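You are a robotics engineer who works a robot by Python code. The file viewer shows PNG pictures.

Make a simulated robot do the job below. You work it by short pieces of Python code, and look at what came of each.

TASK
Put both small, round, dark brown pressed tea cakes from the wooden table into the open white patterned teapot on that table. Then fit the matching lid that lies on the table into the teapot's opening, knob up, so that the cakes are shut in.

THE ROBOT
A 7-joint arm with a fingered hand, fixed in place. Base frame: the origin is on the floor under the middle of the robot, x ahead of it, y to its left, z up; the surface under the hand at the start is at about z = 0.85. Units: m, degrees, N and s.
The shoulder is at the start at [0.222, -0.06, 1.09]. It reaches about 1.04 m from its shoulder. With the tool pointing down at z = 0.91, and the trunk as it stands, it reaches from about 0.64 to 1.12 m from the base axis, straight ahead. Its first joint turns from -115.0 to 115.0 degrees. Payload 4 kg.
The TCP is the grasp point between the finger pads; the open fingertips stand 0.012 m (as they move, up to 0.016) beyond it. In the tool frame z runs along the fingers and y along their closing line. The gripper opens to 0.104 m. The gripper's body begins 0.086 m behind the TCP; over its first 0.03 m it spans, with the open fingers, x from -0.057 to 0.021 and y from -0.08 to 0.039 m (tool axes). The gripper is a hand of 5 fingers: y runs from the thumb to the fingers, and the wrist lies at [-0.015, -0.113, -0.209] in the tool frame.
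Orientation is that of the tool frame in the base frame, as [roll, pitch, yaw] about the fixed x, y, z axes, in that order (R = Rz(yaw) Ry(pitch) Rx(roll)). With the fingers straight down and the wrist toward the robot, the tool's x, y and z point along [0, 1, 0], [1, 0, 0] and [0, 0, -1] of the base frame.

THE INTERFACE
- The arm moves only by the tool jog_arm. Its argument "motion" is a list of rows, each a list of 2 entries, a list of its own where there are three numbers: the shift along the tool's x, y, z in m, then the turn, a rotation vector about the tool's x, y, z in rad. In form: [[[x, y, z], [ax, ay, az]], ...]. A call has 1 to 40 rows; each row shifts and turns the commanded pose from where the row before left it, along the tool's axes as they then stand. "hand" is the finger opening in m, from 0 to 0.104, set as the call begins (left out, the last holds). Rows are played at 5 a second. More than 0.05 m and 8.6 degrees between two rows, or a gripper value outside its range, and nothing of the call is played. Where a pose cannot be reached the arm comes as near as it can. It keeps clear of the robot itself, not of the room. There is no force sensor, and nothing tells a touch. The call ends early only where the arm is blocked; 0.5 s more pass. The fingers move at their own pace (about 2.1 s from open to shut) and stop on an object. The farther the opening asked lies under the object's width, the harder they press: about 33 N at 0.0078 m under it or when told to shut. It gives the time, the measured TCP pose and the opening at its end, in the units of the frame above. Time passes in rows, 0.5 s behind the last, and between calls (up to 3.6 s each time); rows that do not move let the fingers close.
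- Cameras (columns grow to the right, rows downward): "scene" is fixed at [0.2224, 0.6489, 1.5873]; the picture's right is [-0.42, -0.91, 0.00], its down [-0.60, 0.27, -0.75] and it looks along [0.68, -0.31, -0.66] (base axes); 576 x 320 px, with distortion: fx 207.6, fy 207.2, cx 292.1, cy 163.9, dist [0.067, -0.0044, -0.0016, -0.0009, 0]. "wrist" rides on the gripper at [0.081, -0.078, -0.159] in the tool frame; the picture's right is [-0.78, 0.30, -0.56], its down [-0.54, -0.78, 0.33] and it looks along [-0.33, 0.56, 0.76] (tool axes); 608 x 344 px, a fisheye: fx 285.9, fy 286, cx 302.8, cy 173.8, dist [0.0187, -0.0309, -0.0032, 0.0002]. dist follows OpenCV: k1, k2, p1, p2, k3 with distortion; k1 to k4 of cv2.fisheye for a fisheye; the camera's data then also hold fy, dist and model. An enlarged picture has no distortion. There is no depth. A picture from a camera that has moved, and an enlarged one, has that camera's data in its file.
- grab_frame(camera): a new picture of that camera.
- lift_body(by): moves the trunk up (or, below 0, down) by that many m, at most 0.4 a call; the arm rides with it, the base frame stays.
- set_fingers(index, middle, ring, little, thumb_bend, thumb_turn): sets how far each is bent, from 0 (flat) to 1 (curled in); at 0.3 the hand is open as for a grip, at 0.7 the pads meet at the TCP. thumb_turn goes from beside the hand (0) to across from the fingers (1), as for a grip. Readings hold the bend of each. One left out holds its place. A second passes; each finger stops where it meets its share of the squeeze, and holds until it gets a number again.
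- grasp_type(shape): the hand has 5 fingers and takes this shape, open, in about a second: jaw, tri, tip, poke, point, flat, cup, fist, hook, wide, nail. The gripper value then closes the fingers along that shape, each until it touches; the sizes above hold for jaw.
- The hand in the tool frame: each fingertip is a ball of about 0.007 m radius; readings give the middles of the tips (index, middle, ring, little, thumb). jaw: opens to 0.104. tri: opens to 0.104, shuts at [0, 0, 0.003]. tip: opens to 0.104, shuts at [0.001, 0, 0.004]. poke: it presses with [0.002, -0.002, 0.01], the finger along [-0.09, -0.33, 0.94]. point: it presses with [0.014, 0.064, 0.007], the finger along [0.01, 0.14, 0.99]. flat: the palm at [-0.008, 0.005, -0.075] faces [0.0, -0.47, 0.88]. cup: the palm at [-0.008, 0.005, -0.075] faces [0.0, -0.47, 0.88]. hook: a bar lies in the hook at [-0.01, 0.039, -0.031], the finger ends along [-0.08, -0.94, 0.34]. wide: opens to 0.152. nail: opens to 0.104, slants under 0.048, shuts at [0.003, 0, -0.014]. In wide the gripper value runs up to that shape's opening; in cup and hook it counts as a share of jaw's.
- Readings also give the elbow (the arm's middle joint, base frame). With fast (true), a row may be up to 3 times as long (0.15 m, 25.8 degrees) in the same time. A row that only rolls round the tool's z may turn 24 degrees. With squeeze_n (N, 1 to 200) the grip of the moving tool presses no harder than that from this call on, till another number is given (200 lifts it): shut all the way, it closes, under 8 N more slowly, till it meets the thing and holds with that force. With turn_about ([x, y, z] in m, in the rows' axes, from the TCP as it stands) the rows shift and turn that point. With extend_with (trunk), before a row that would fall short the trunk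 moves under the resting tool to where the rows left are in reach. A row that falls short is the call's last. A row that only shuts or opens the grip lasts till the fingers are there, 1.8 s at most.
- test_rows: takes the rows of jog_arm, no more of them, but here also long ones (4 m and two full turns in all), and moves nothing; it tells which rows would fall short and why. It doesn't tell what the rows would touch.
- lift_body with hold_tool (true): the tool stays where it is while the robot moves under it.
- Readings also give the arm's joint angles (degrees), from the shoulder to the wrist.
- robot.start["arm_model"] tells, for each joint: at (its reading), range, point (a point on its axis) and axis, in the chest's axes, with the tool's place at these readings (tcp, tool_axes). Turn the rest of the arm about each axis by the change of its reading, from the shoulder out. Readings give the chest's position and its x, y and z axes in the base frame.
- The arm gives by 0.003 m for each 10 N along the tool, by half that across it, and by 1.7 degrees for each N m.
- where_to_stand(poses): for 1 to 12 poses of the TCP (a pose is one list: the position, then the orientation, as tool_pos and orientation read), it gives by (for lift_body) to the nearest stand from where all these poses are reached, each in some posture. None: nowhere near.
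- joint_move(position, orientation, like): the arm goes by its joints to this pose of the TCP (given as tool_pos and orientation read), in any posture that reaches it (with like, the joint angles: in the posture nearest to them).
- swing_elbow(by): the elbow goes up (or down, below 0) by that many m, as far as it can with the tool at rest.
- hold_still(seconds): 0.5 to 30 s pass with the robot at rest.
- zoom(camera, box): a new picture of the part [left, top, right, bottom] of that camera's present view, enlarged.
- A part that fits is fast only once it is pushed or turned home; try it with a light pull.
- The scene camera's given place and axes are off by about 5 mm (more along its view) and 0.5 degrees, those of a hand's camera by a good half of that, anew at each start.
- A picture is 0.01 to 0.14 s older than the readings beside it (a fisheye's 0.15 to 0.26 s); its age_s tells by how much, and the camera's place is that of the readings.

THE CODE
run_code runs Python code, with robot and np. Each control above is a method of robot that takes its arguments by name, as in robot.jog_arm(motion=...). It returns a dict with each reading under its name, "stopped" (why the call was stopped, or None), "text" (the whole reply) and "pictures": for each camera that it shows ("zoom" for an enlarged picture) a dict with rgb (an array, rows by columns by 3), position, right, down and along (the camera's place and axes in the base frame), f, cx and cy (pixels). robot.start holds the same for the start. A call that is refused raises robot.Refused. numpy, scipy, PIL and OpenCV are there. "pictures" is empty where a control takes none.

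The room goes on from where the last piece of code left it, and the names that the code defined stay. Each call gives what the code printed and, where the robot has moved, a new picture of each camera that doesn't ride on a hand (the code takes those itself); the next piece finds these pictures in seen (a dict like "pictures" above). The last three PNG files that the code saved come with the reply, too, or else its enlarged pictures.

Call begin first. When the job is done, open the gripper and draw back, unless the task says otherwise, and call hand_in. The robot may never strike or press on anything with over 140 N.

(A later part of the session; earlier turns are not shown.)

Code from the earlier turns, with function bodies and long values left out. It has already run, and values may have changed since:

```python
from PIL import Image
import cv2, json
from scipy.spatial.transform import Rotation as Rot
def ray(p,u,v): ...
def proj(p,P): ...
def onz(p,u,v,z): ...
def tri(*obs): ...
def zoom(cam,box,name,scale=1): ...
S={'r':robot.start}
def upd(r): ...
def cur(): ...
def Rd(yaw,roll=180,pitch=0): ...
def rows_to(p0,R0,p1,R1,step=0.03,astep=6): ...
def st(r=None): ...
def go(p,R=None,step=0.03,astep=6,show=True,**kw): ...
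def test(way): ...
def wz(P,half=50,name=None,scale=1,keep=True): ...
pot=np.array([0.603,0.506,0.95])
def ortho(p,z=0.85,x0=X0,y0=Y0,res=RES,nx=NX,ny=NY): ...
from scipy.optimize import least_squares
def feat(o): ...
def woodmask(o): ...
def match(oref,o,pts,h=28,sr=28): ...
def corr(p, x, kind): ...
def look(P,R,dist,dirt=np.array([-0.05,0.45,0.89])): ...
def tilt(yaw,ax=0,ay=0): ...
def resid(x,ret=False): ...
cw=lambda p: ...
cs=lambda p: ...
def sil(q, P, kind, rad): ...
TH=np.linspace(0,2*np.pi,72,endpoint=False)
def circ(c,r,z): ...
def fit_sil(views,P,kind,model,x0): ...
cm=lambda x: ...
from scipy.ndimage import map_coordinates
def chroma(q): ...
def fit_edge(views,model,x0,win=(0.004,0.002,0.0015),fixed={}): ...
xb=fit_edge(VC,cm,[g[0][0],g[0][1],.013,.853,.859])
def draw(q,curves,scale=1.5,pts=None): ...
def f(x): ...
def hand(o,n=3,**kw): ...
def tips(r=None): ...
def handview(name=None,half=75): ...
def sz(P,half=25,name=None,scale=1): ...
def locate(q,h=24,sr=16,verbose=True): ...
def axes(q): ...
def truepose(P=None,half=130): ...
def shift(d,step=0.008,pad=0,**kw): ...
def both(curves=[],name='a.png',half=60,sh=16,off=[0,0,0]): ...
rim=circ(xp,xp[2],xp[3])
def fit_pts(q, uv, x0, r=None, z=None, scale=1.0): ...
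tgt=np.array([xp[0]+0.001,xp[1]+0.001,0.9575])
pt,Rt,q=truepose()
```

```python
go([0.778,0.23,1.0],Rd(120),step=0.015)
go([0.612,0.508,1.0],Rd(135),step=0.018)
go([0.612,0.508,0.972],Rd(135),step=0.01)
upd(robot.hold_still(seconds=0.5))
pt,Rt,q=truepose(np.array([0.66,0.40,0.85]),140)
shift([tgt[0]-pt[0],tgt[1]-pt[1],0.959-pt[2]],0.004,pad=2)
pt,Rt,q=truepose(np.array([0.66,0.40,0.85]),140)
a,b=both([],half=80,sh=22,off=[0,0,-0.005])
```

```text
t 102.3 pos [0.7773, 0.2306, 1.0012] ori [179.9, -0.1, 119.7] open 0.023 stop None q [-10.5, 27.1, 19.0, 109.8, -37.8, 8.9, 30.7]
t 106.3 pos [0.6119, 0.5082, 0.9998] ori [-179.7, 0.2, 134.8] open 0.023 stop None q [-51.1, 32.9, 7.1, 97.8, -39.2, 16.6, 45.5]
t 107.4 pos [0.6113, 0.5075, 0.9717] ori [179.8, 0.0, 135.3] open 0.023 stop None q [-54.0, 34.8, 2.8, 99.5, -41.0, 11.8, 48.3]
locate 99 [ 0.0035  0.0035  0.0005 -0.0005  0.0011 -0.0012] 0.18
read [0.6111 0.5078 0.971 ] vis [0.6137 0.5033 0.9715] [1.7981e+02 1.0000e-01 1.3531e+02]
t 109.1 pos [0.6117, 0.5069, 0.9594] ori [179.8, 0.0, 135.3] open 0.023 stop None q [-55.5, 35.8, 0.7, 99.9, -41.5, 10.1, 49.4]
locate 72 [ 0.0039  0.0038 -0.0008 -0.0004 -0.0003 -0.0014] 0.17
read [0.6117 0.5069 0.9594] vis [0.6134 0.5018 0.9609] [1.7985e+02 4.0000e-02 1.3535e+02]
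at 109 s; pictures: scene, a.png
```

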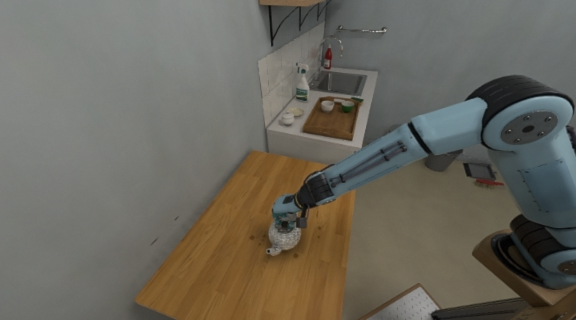

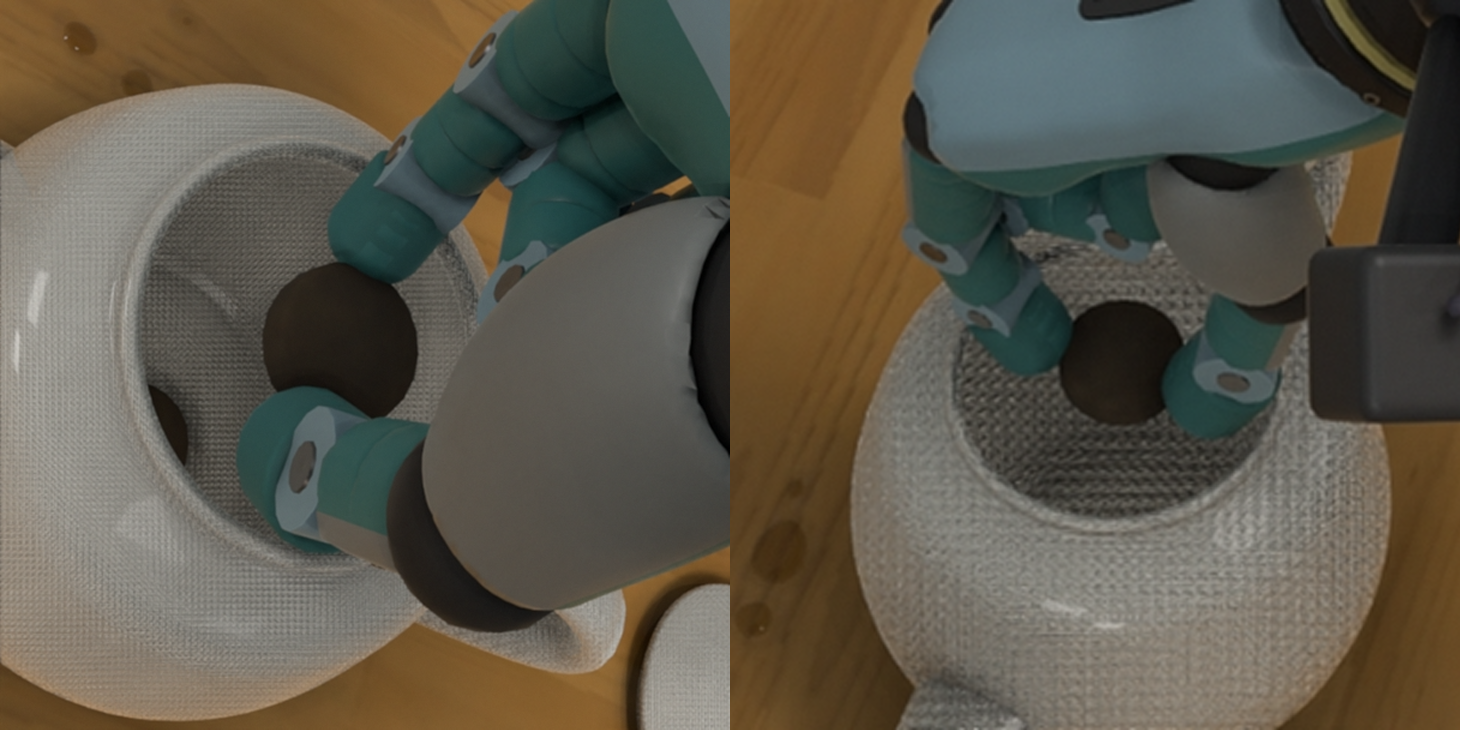

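```python
shift([0.0008,0.001,-0.0035],pad=2)
hand(0.031,6)
shift([0,0,0.06],0.012)
R=tilt(135,15,0); go(look(pot,R,0.30),R); upd(robot.hold_still(seconds=0.5))
q=wz(pot-[0,0,0.02],70,'b.png',1.3,keep=False)
```

```text
t 109.9 pos [0.6123, 0.5091, 0.9553] ori [179.8, 0.0, 135.3] open 0.023 stop None q [-55.8, 36.3, 0.2, 99.7, -41.5, 9.7, 49.6]
open 0.0318 bend [0.58, 0.93, 0.95, 0.96, 0.58, 1.0] tips [[-0.0001, 0.022, 0.0039], [-0.0079, -0.0041, -0.0468], [-0.0238, -0.0074, -0.0551], [-0.0352, -0.0077, -0.0628], [-0.0007, -0.0234, 0.0023]] None
t 113.5 pos [0.6129, 0.507, 1.0165] ori [180.0, -0.1, 135.2] open 0.0318 stop None q [-48.1, 31.9, 10.9, 97.4, -40.5, 18.2, 45.3]
t 114.6 pos [0.6303, 0.4387, 1.0675] ori [-165.2, -0.2, 135.1] open 0.0318 stop None q [-30.4, 30.7, 27.9, 90.1, -24.9, 42.1, 22.8]
at 115 s; pictures: scene, b.png
```

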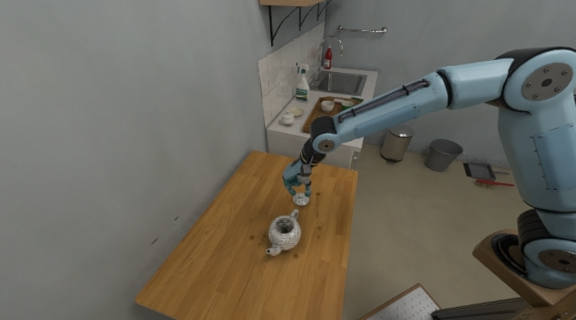

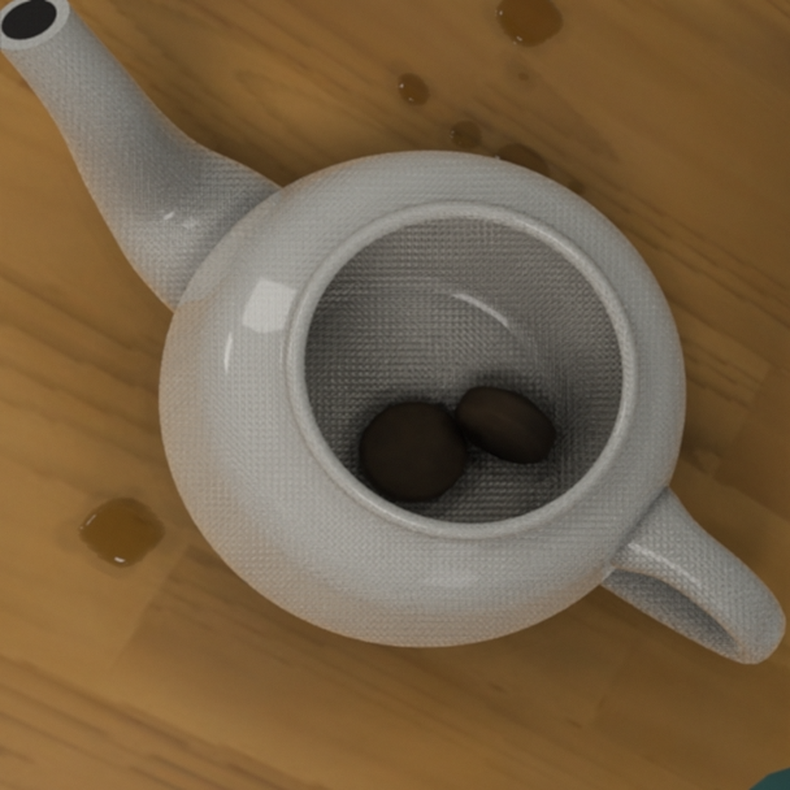

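```python
go([0.74,0.33,1.02],Rd(130),hand=0.036)
R=tilt(130,-35,0)
test([([0.745,0.31,0.93],R)])
go([0.745,0.31,0.93],R,step=0.02); upd(robot.hold_still(seconds=0.5))
pt,Rt,q=truepose(np.array([0.72,0.36,0.85]),140)
k=wz(np.array([0.758,0.365,0.868]),45,keep=False); k=dict(k); 
for key in('position','right','down','along'): k[key]=q[key]
L2=k
c=[0.7582,0.3653]
cur_=[circ(c,0.0355,0.859),circ(c,0.0083,0.879)[::2],circ(c,0.006,0.870)[::3],circ(c,0.030,0.851)]
Image.fromarray(draw(L2,[],2)).save('a.png')
Image.fromarray(draw(L2,cur_,2)).save('b.png')
```

```text
t 116.8 pos [0.7422, 0.3306, 1.0209] ori [180.0, 0.0, 129.8] open 0.0373 stop None q [-18.7, 28.4, 21.0, 104.3, -29.1, 13.2, 20.5]
every row is in reach
fingertips at the last pose, as now bent (base frame): [[0.761, 0.326, 0.942], [0.725, 0.285, 0.967], [0.73, 0.267, 0.972], [0.734, 0.256, 0.977], [0.728, 0.298, 0.913]]
t 118.6 pos [0.743, 0.3096, 0.9302] ori [145.0, 0.3, 130.3] open 0.0373 stop None q [-44.2, 40.4, -15.4, 126.9, -12.0, -60.2, 12.9]
locate 414 [ 0.0014  0.0004 -0.0037  0.002   0.0001 -0.0013] 0.19
read [0.7429 0.3098 0.93  ] vis [0.7402 0.3077 0.932 ] [144.93   0.38 130.39]
at 119 s; pictures: scene, a.png, b.png
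```

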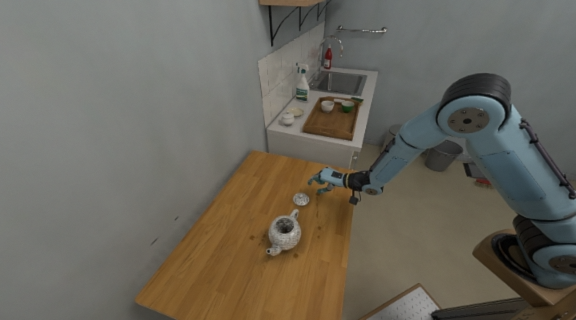

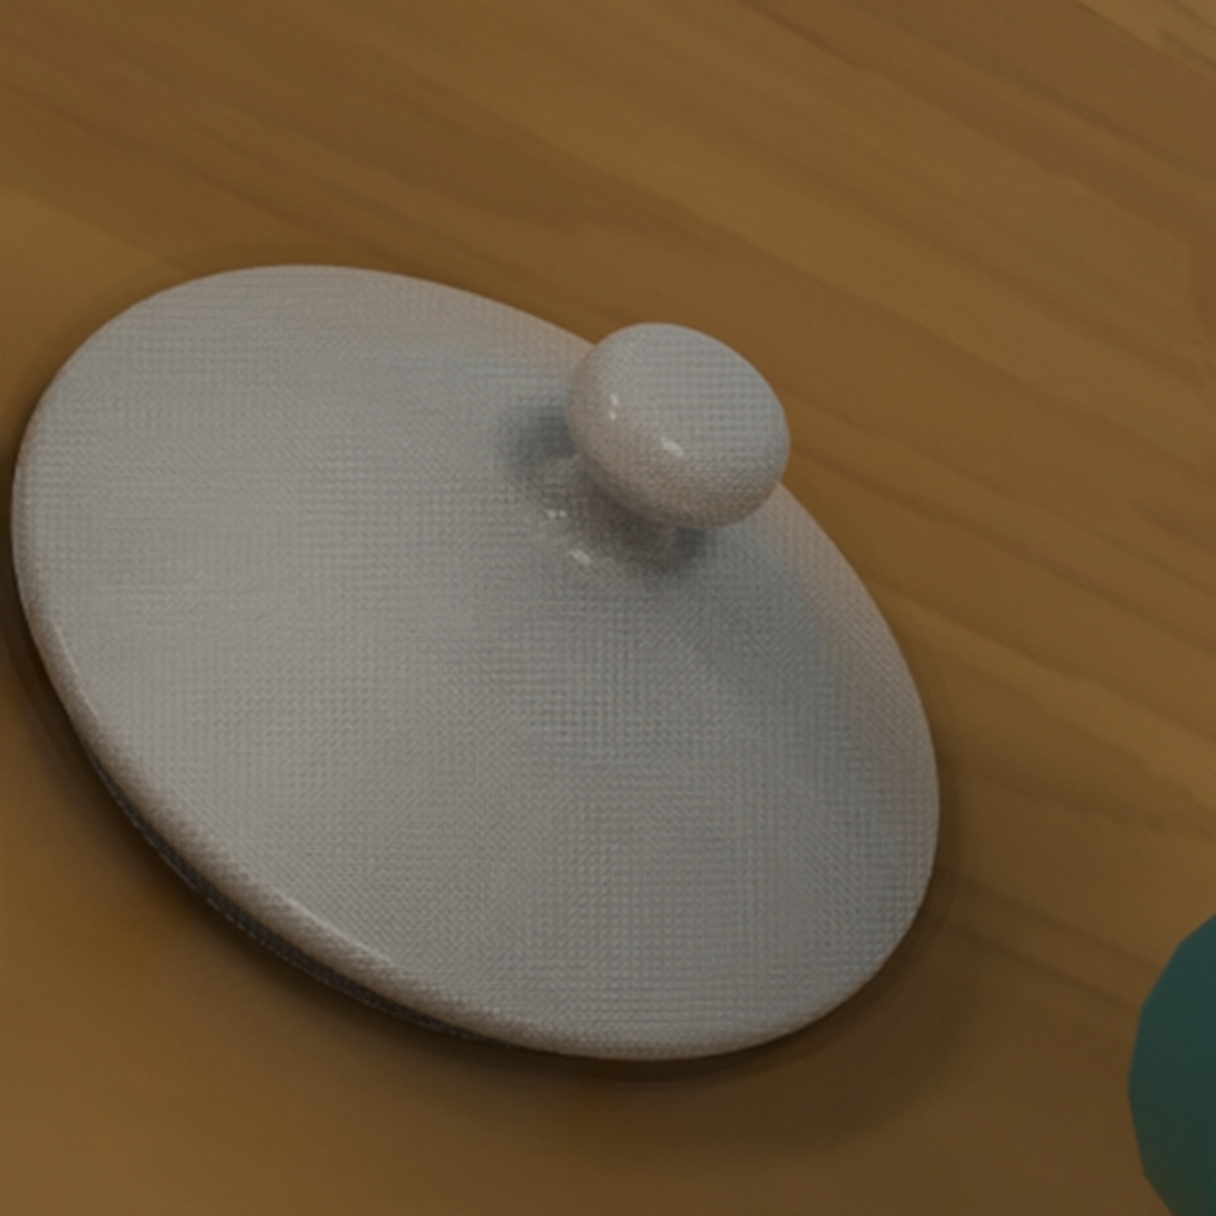

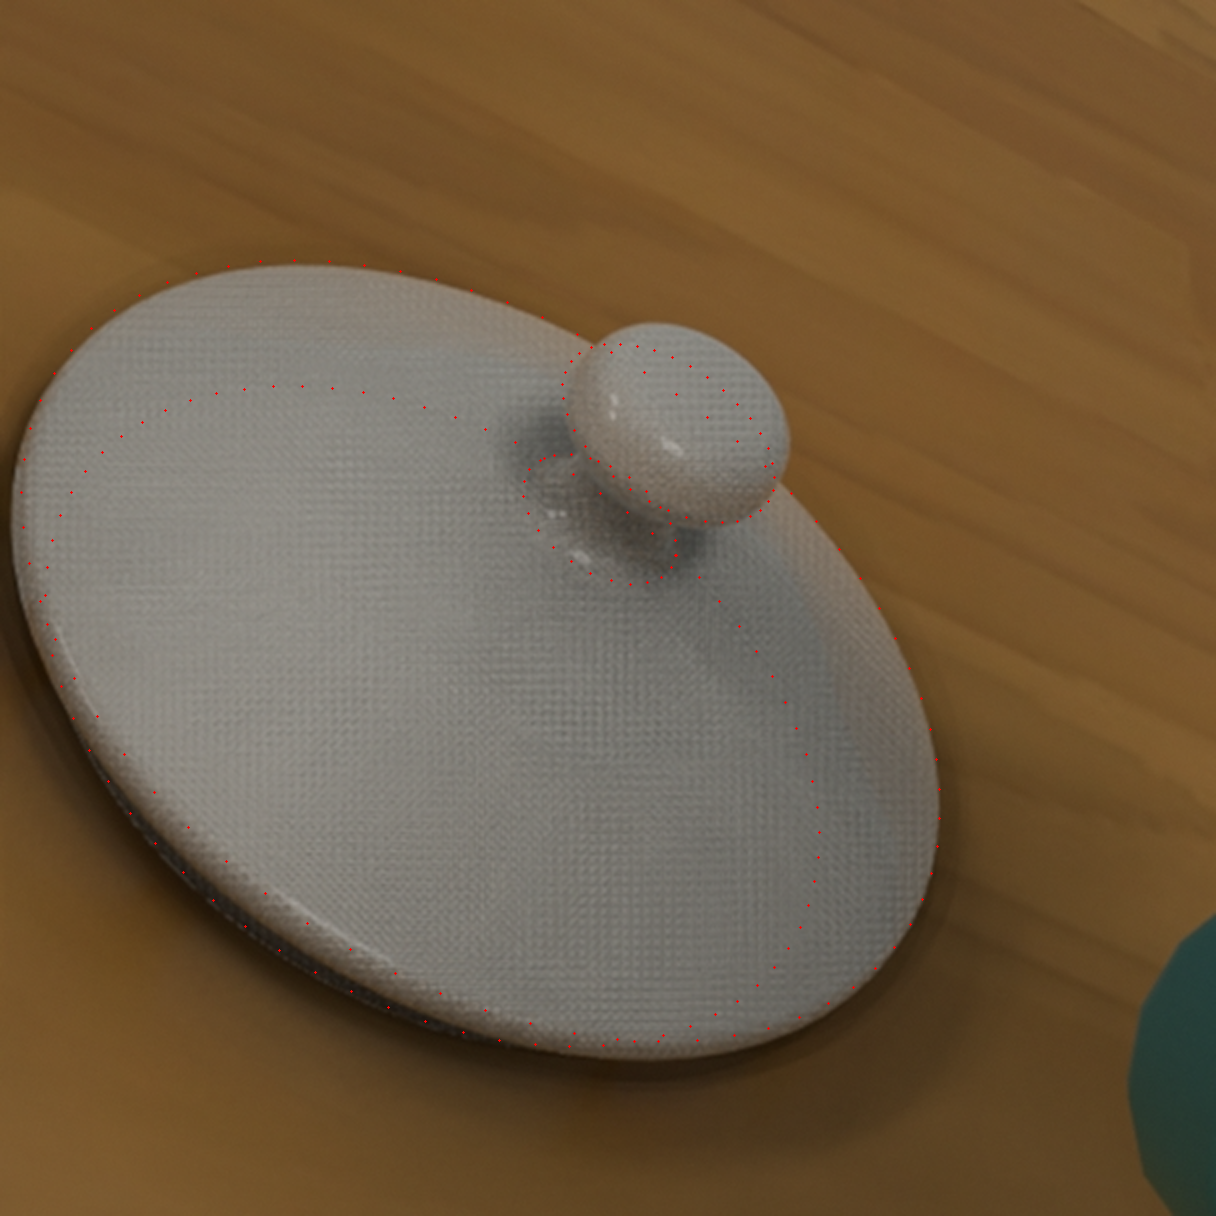

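```python
go([0.752,0.345,0.96],Rd(135),step=0.02)
go([0.759,0.367,0.915],Rd(135),step=0.012)
upd(robot.hold_still(seconds=0.5))
kn=np.array([0.7582,0.3653,0.880])
pt,Rt,q=truepose()
shift([kn[0]-pt[0],kn[1]-pt[1],0.890-pt[2]],0.005,pad=2)
pt,Rt,q=truepose(); print(S['r']['fingertips'])
both();
```

```text
t 120.8 pos [0.7526, 0.3454, 0.9609] ori [-179.9, 0.0, 135.0] open 0.0373 stop None q [-15.3, 36.8, 25.9, 102.7, -47.5, 9.7, 31.3]
t 122.3 pos [0.7581, 0.3673, 0.915] ori [-180.0, -0.3, 135.2] open 0.0373 stop None q [-23.1, 41.4, 17.4, 100.0, -48.2, 5.1, 34.5]
locate 248 [ 0.0001  0.0018 -0.0024  0.0009  0.0003 -0.0001] 0.13
read [0.7576 0.3673 0.9147] vis [0.756  0.3654 0.916 ] [179.95  -0.2  135.23]
t 124.4 pos [0.7626, 0.3689, 0.8888] ori [-180.0, -0.2, 135.2] open 0.0373 stop None q [-26.6, 43.6, 12.6, 99.6, -47.9, 1.7, 35.5]
locate 203 [ 0.0024  0.0012 -0.0022  0.0007  0.0025 -0.0011] 0.18
read [0.7626 0.3689 0.8888] vis [0.7632 0.3666 0.8917] [ 1.7992e+02 -6.0000e-02  1.3522e+02]
[[0.0002, 0.0247, 0.0044], [-0.0079, -0.0041, -0.0468], [-0.0238, -0.0074, -0.0551], [-0.0352, -0.0077, -0.0628], [0.0003, -0.0253, 0.0031]]
at 124 s; pictures: scene, a.png
```

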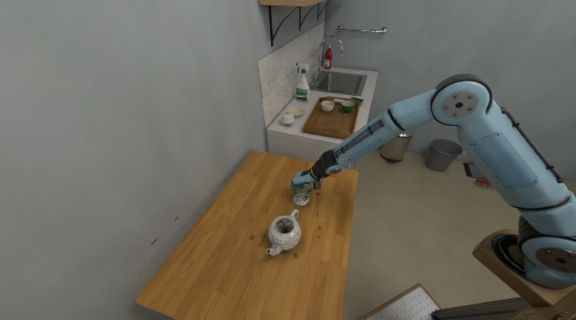

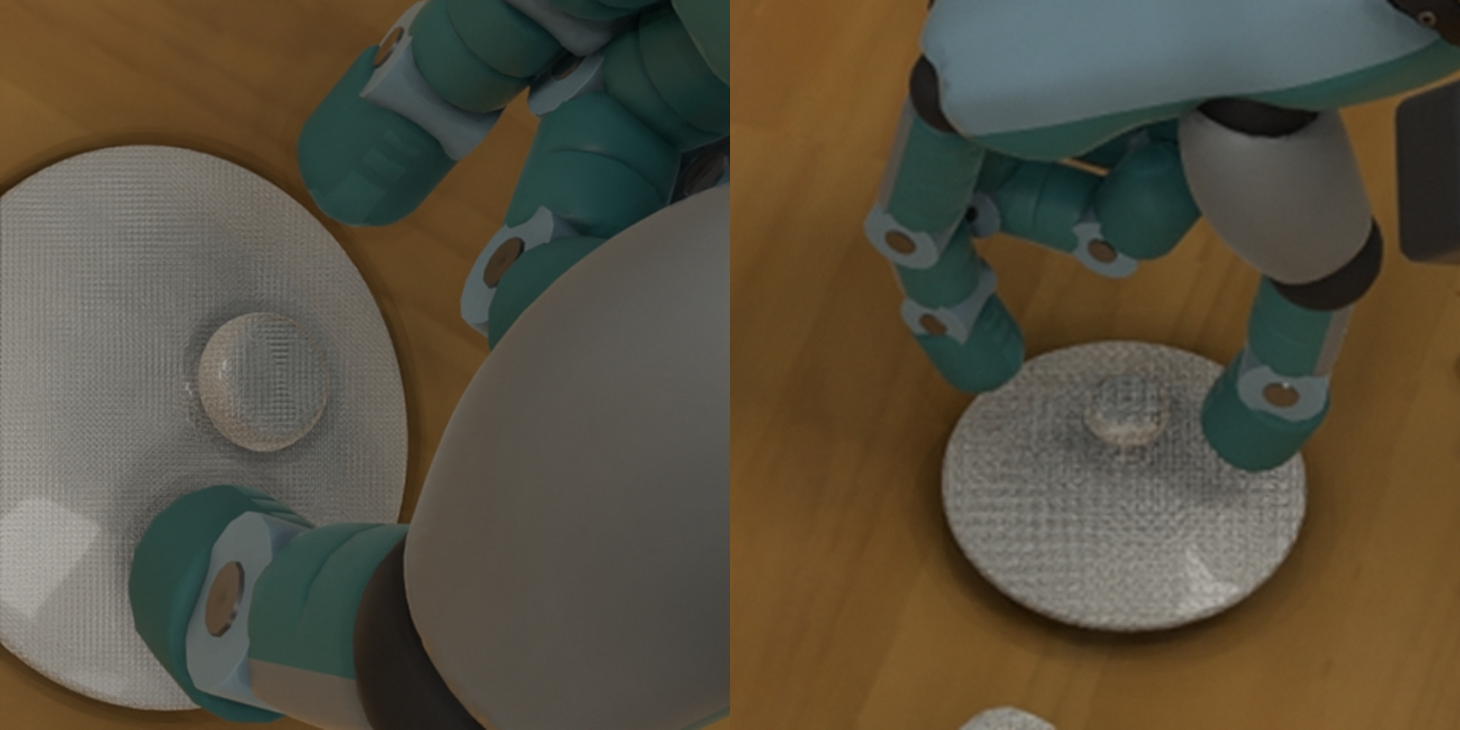

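```python
shift([kn[0]-pt[0],kn[1]-pt[1],0],0.003,pad=2)
pt,Rt,q=truepose()
shift([0.7*(kn[0]-pt[0]),0.7*(kn[1]-pt[1]),0.885-pt[2]],0.003,pad=2)
pt,Rt,q=truepose()
both();
```

```text
t 125.3 pos [0.7552, 0.3662, 0.8891] ori [-179.9, -0.3, 135.0] open 0.0373 stop None q [-27.7, 43.0, 11.2, 100.7, -47.6, 0.7, 35.9]
locate 213 [ 0.0018  0.0019 -0.0026  0.0013  0.0002 -0.0002] 0.14
read [0.7552 0.3662 0.8891] vis [0.7547 0.3637 0.8915] [-179.96   -0.31  135.05]
t 126.4 pos [0.7577, 0.3671, 0.8832] ori [-179.9, -0.3, 135.0] open 0.0373 stop None q [-28.1, 43.7, 10.6, 100.3, -47.5, 0.2, 35.9]
locate 200 [ 0.0014  0.0009 -0.0035  0.0013  0.0004 -0.001 ] 0.13
read [0.7577 0.3671 0.8832] vis [0.7566 0.3654 0.8864] [-179.95   -0.28  135.08]
at 126 s; pictures: scene, a.png
```

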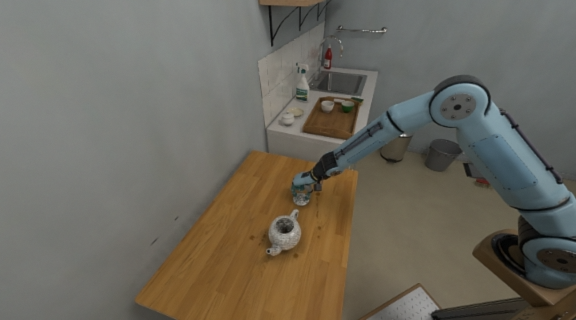

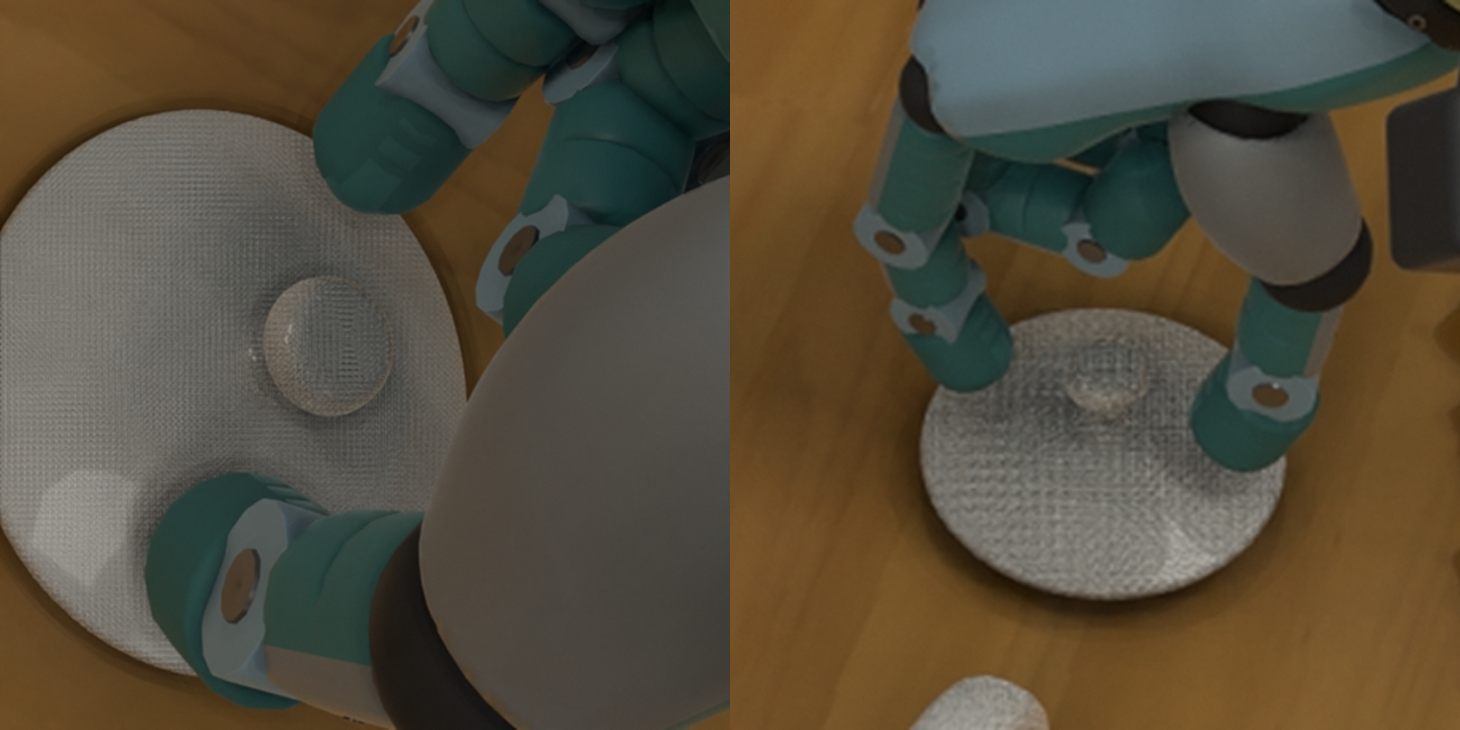

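```python
hand(0.024,5)
a,b=both(half=45,sh=12)
print(a['rgb'].shape,b['rgb'].shape)
pt,Rt,q=truepose()
for key in('position','right','down','along'): a[key]=q[key]
T=pt+Rt.apply(np.array(S['r']['fingertips'])[[0,4]])
print(proj(a,T)*1.2,proj(a,kn)*1.2)
```

```text
open 0.0247 bend [0.61, 0.93, 0.95, 0.96, 0.61, 1.0] tips [[-0.0002, 0.0182, 0.0043], [-0.0092, -0.0039, -0.0471], [-0.0245, -0.0077, -0.0551], [-0.0373, -0.008, -0.0623], [-0.0002, -0.0204, 0.0032]] None
(608, 608, 3) (320, 576, 3)
locate 214 [ 0.0015  0.0009 -0.0033  0.0011  0.0006 -0.0013] 0.14
read [0.7577 0.3671 0.8831] vis [0.7567 0.3654 0.8863] [-179.94   -0.25  135.08]
[[381.36584183 165.70536564]
 [246.14492432 570.327678  ]] [[318.1269183  345.39204206]]
at 129 s; pictures: scene, a.png
```

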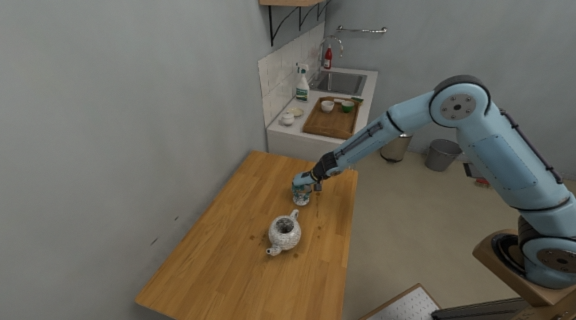

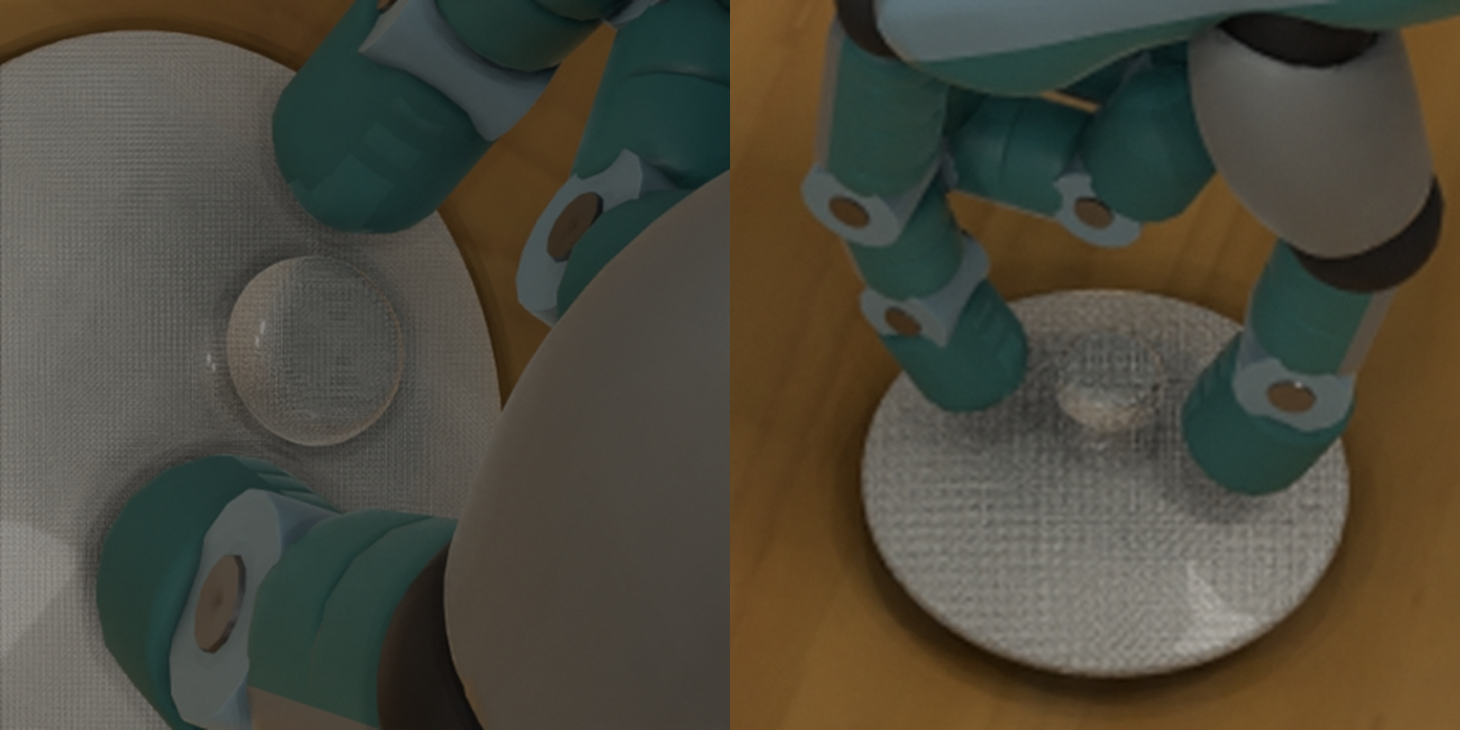

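```python
def pa(u,v): return (a,(u+.5)/1.2-.5,(v+.5)/1.2-.5)
def pb(u,v):
    sc=730/320; return (b,(u-730+292+.5)/sc-.5,(v+.5)/sc-.5)
I=tri(pa(367,140),pb(965,348));Tm=tri(pa(215,570),pb(1257,418));K=tri(pa(316,351),pb(1110,380))
print(I,Tm,K)
for n,X in(('index',I),('thumb',Tm),('knob',K)): print(n,Rt.inv().apply(X[0]-pt).round(4))
```

```text
(array([0.7715, 0.381 , 0.8793]), [0.0002, 0.0002]) (array([0.7369, 0.3521, 0.8875]), [0.0003, 0.0003]) (array([0.7574, 0.3649, 0.8801]), [0.0003, 0.0003])
index [0.0005 0.0215 0.007 ]
thumb [ 0.0046 -0.0234 -0.0012]
knob [-0.0009  0.0001  0.0062]
at 129 s; pictures: none, as the robot has not moved
```

```python
shift([0.0014,-0.0002,-0.0016],pad=2)
pt,Rt,q=truepose()
both(name='a.png',half=45,sh=12);
```

```text
t 129.3 pos [0.7602, 0.3677, 0.8802] ori [-179.9, -0.3, 135.0] open 0.0247 stop None q [-28.0, 44.1, 10.5, 100.0, -47.5, 0.1, 35.8]
locate 201 [ 0.0012  0.0009 -0.004  -0.0006  0.0003 -0.0004] 0.17
read [0.7602 0.3677 0.8802] vis [0.7584 0.3657 0.8836] [-179.88   -0.26  134.99]
at 129 s; pictures: scene, a.png
```

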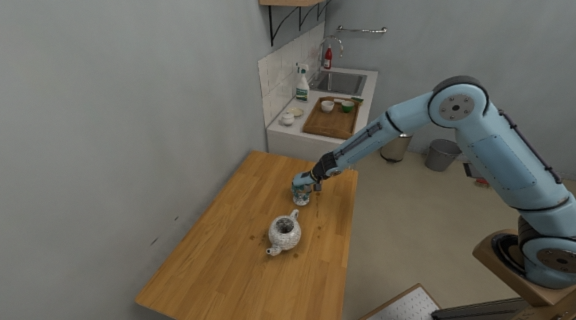

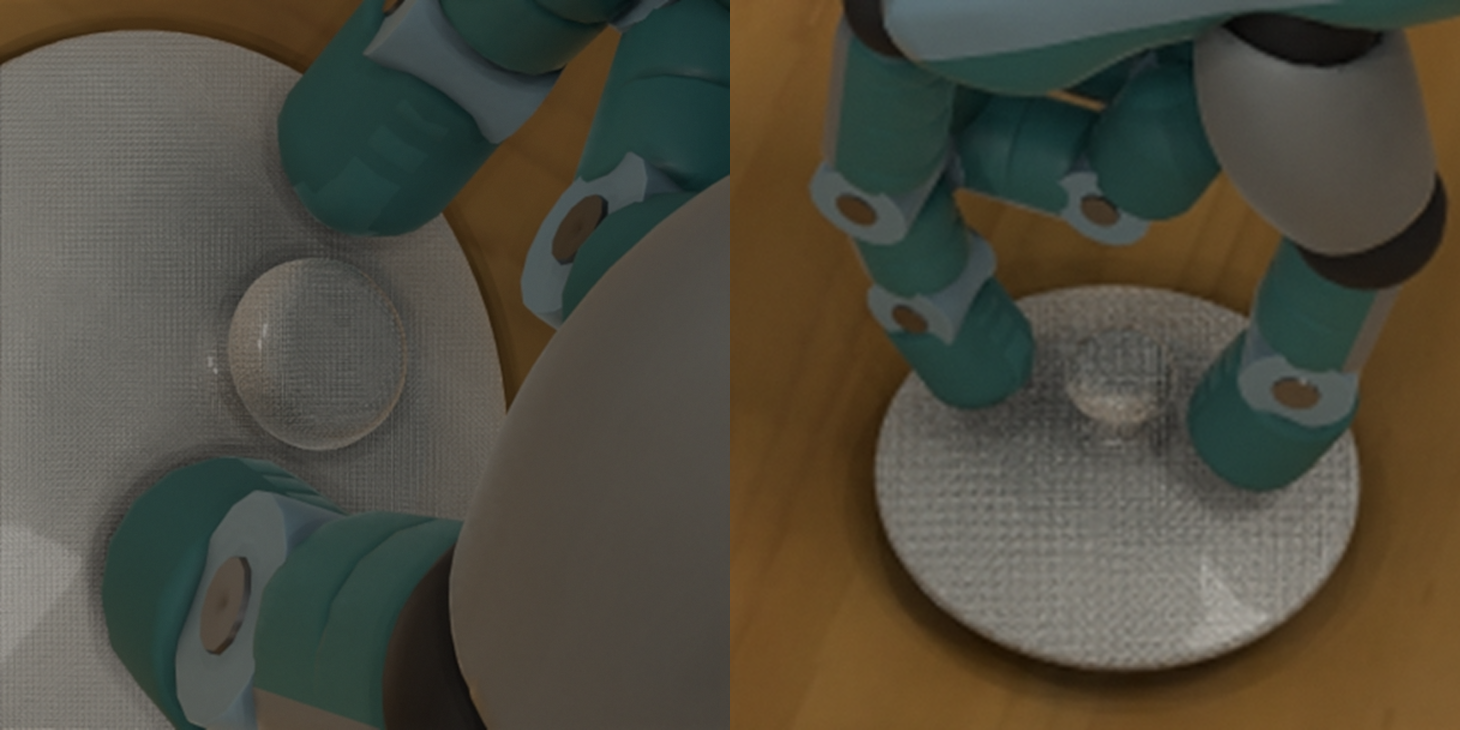

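```python
hand(0.0,10,squeeze_n=10); st()
ptG,RtG,qG=truepose()
aG,bG=both(name='a.png',half=75,sh=14)
shift([0,0,0.012],0.003,pad=3); print(S['r']['fingertips'])
aH,bH=both(name='b.png',half=75,sh=14);
```

```text
open 0.0117 bend [0.64, 0.99, 1.0, 1.0, 0.66, 1.0] tips [[0.0015, 0.013, 0.0044], [-0.0086, -0.0027, -0.0556], [-0.0248, -0.0061, -0.0624], [-0.0361, -0.0071, -0.068], [0.0001, -0.014, 0.0026]] None
t 131.9 pos [0.7602, 0.3676, 0.8802] ori [-179.9, -0.3, 135.0] open 0.0117 stop None q [-28.1, 44.1, 10.5, 100.0, -47.5, 0.1, 35.8]
locate 211 [ 0.0014  0.0011 -0.0038  0.0006 -0.0005 -0.    ] 0.17
read [0.7602 0.3676 0.8802] vis [0.7586 0.3657 0.8835] [-179.91   -0.33  135.03]
t 133.4 pos [0.7605, 0.3696, 0.892] ori [-179.9, -0.3, 135.0] open 0.0128 stop None q [-26.5, 43.2, 12.8, 99.9, -47.6, 1.9, 35.2]
[[0.0015, 0.013, 0.0044], [-0.0086, -0.0027, -0.0556], [-0.0248, -0.0061, -0.0624], [-0.0361, -0.0071, -0.068], [0.0014, -0.0134, 0.0029]]
at 133 s; pictures: scene, a.png, b.png
```

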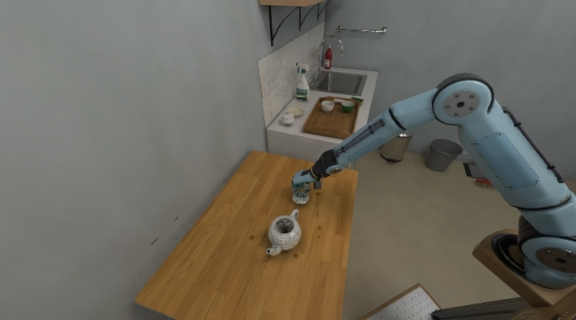

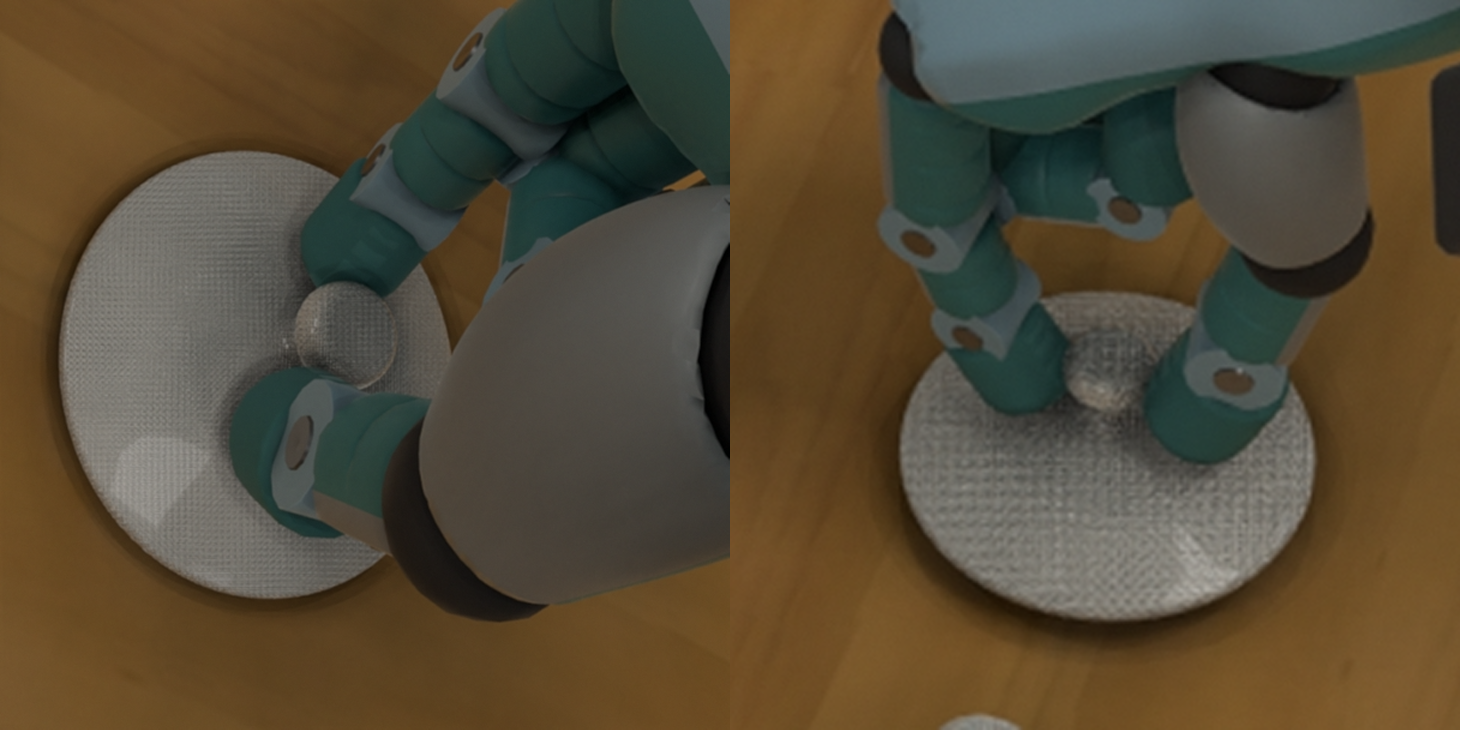

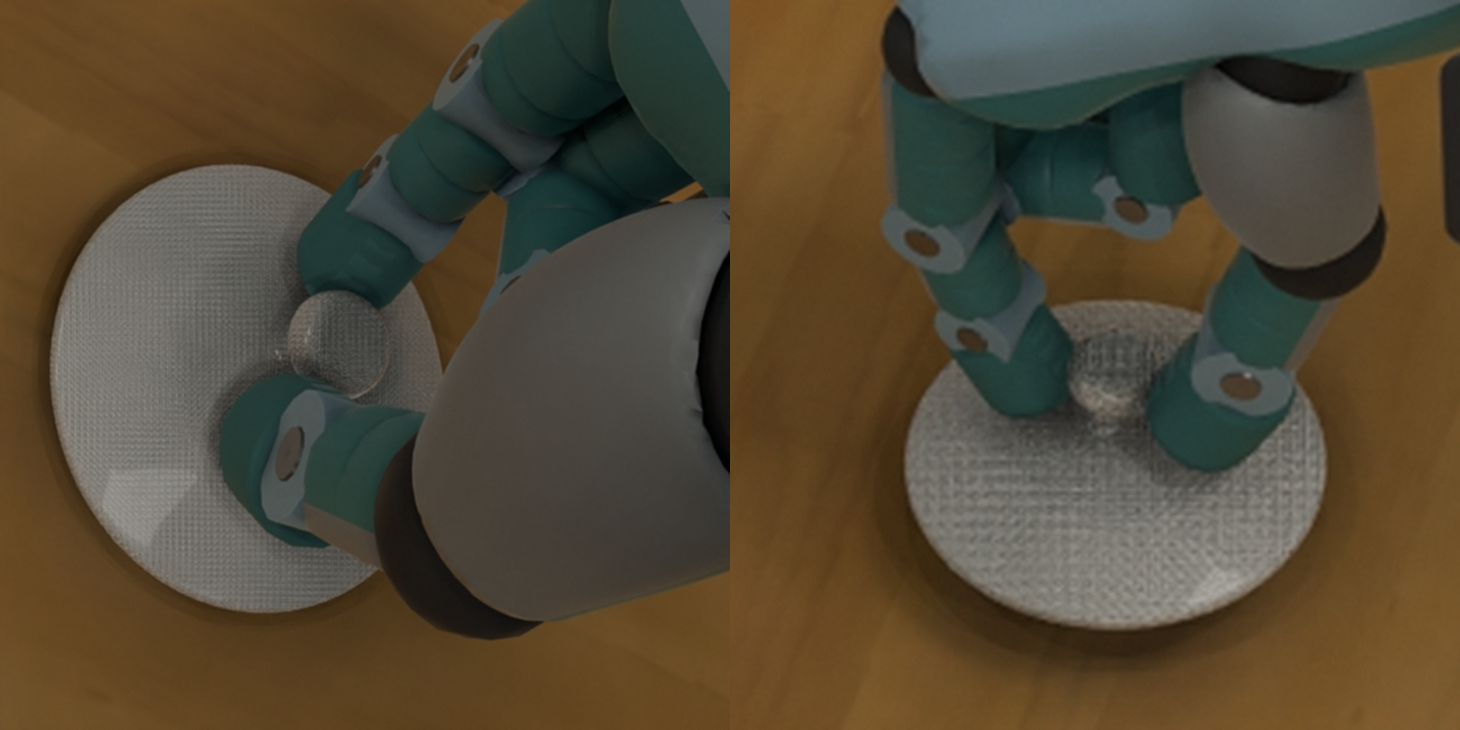

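```python
def edgepts(q,curve,win=0.003):
    uv=proj(q,curve); c=chroma(q); f=cv2.GaussianBlur(q['rgb'].astype('f4'),(0,0),1)
    mpp=np.linalg.norm(curve.mean(0)-q['position'])/q['f']; n=win/mpp; t=np.arange(-n,n,.25); out=[]
    for i in range(len(uv)):
        tg=uv[(i+1)%len(uv)]-uv[i-1]; d=np.array([tg[1],-tg[0]])/np.linalg.norm(tg)
        if d@(uv[i]-uv.mean(0))<0: d=-d
        L=uv[i]+t[:,None]*d
        if L.min()<1 or L[:,0].max()>c.shape[1]-2 or L[:,1].max()>c.shape[0]-2: continue
        o=f[int(L[-1,1]),int(L[-1,0])]; n_=f[int(L[0,1]),int(L[0,0])]
        if not(o[0]>1.8*o[2] and 0.95*n_[2]<n_[0]<1.4*n_[2] and n_[0]>55): continue
        pr=map_coordinates(f[...,2],[L[:,1],L[:,0]],order=1); out.append(L[np.argmin(np.gradient(pr))])
    return np.array(out)
def disc(x,r):
    n=Rot.from_rotvec([x[3],x[4],0]); return x[:3]+n.apply(np.c_[r*np.cos(TH),r*np.sin(TH),0*TH])
def fit_disc(qs,x0,r,free=range(5),win=0.003):
    x0=np.array(x0,float); free=list(free)
    for wv in(win,0.0015):
        E=[edgepts(q,disc(x0,r),wv) for q in qs]
        def f(y):
            x=x0.copy(); x[free]=y; n=Rot.from_rotvec([x[3],x[4],0]).apply([0,0,1]); o=[]
            for q,e in zip(qs,E):
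                for u,v in e:
                    c,d=ray(q,u,v); P=c+d*((x[:3]-c)@n)/(d@n); o.append((np.linalg.norm(P-x[:3])-r)*1000)
            return np.array(o)
        sl=least_squares(f,x0[free],loss='soft_l1',f_scale=.15,x_scale=np.array([.001,.001,.001,.02,.02])[free]); x0[free]=sl.x
    print([len(e) for e in E],x0[:3].round(4),np.degrees(x0[3:]).round(1),np.median(np.abs(sl.fun)).round(2)); return x0
def withpose(k,q):
    k=dict(k)
    for key in('position','right','down','along'): k[key]=q[key]
    return k
g0=fit_disc([withpose(aG,qG)],[.7582,.3653,.8582,0,0],0.0357)
g0b=fit_disc([withpose(aG,qG),bG],[.7582,.3653,.8582,0,0],0.0357)
print('in tool',RtG.inv().apply(g0[:3]-ptG).round(4))
shift([0,0,0.05],0.008,pad=3)
pt,Rt,q=truepose(); a,b=both(half=75,sh=14); a=withpose(a,q)
g1=fit_disc([a],[*(pt+Rt.apply(RtG.inv().apply(g0[:3]-ptG))),0,0],0.0357)
g1b=fit_disc([a,b],g1,0.0357)
print('in tool',Rt.inv().apply(g1[:3]-pt).round(4))
```

```text
[52] [0.7603 0.3657 0.8569] [ 0.1 -1. ] 0.03
[52, 57] [0.7597 0.3655 0.8578] [ 0.3 -0.5] 0.11
in tool [-0.0013  0.0012  0.0266]
t 135.5 pos [0.76, 0.3669, 0.9432] ori [-179.8, -0.1, 135.0] open 0.0109 stop None q [-19.3, 39.8, 22.8, 99.2, -46.2, 9.3, 31.1]
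locate 277 [ 0.0006  0.0022 -0.0028 -0.002  -0.0012  0.0003] 0.14
read [0.76   0.3669 0.9432] vis [0.758  0.364  0.9447] [-1.7968e+02 -1.3000e-01  1.3494e+02]
[53] [0.7601 0.3655 0.9183] [-0.  -0.7] 0.02
[53, 57] [0.7596 0.3653 0.919 ] [-0.  -0.4] 0.15
in tool [-0.0005  0.0027  0.0264]
at 136 s; pictures: scene, a.png
```

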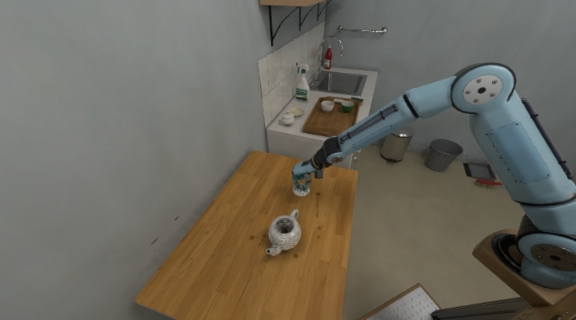

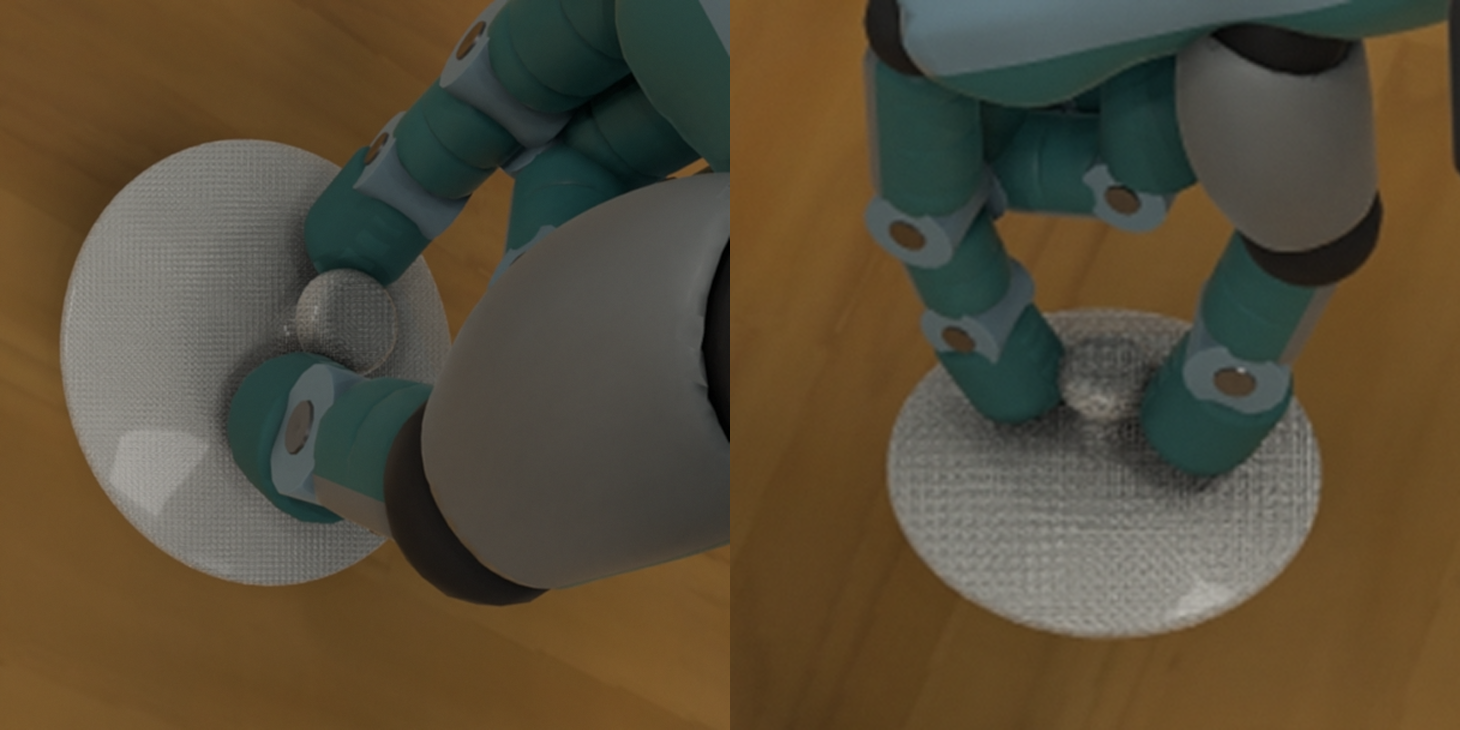

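```python
LT=Rt.inv().apply(g1b[:3]-pt); print(LT)
go([0.759,0.367,1.03],Rd(135),step=0.012)
go([0.610,0.5055,1.03],Rd(135),step=0.012)
go([0.610,0.5055,1.015],Rd(135),step=0.008)
upd(robot.hold_still(seconds=1))
pt,Rt,q=truepose(np.array([0.66,0.40,0.85]),140)
a,b=both(half=85,sh=22,off=[0,0,-0.045]); a=withpose(a,q)
Lc=np.r_[pt+Rt.apply(LT),0,0]; print(Lc)
Image.fromarray(np.hstack([draw(a,[rim,disc(Lc,0.0355)],1.5),draw(b,[rim,disc(Lc,0.0355)],2.85)[:912,365:365+912]])).save('b.png')
```

```text
[-0.0002965   0.0022479   0.02571674]
t 137.6 pos [0.7596, 0.366, 1.029] ori [179.8, -0.4, 135.0] open 0.0109 stop None q [-10.2, 35.2, 36.1, 96.6, -41.1, 20.0, 24.1]
t 141.8 pos [0.6091, 0.5065, 1.0294] ori [-179.9, 0.3, 135.0] open 0.0109 stop None q [-41.1, 31.8, 21.2, 97.1, -50.2, 23.1, 52.5]
t 142.6 pos [0.6097, 0.5057, 1.0145] ori [179.8, 0.0, 135.0] open 0.0109 stop None q [-42.7, 32.3, 18.6, 98.3, -52.3, 20.5, 55.2]
locate 219 [ 0.0038  0.0046  0.0013  0.0017  0.0007 -0.0001] 0.19
read [0.6095 0.506  1.0147] vis [0.6126 0.5009 1.0145] [1.7970e+02 1.0000e-02 1.3505e+02]
[0.61447727 0.5023312  0.98875641 0.         0.        ]
at 144 s; pictures: scene, a.png, b.png
```

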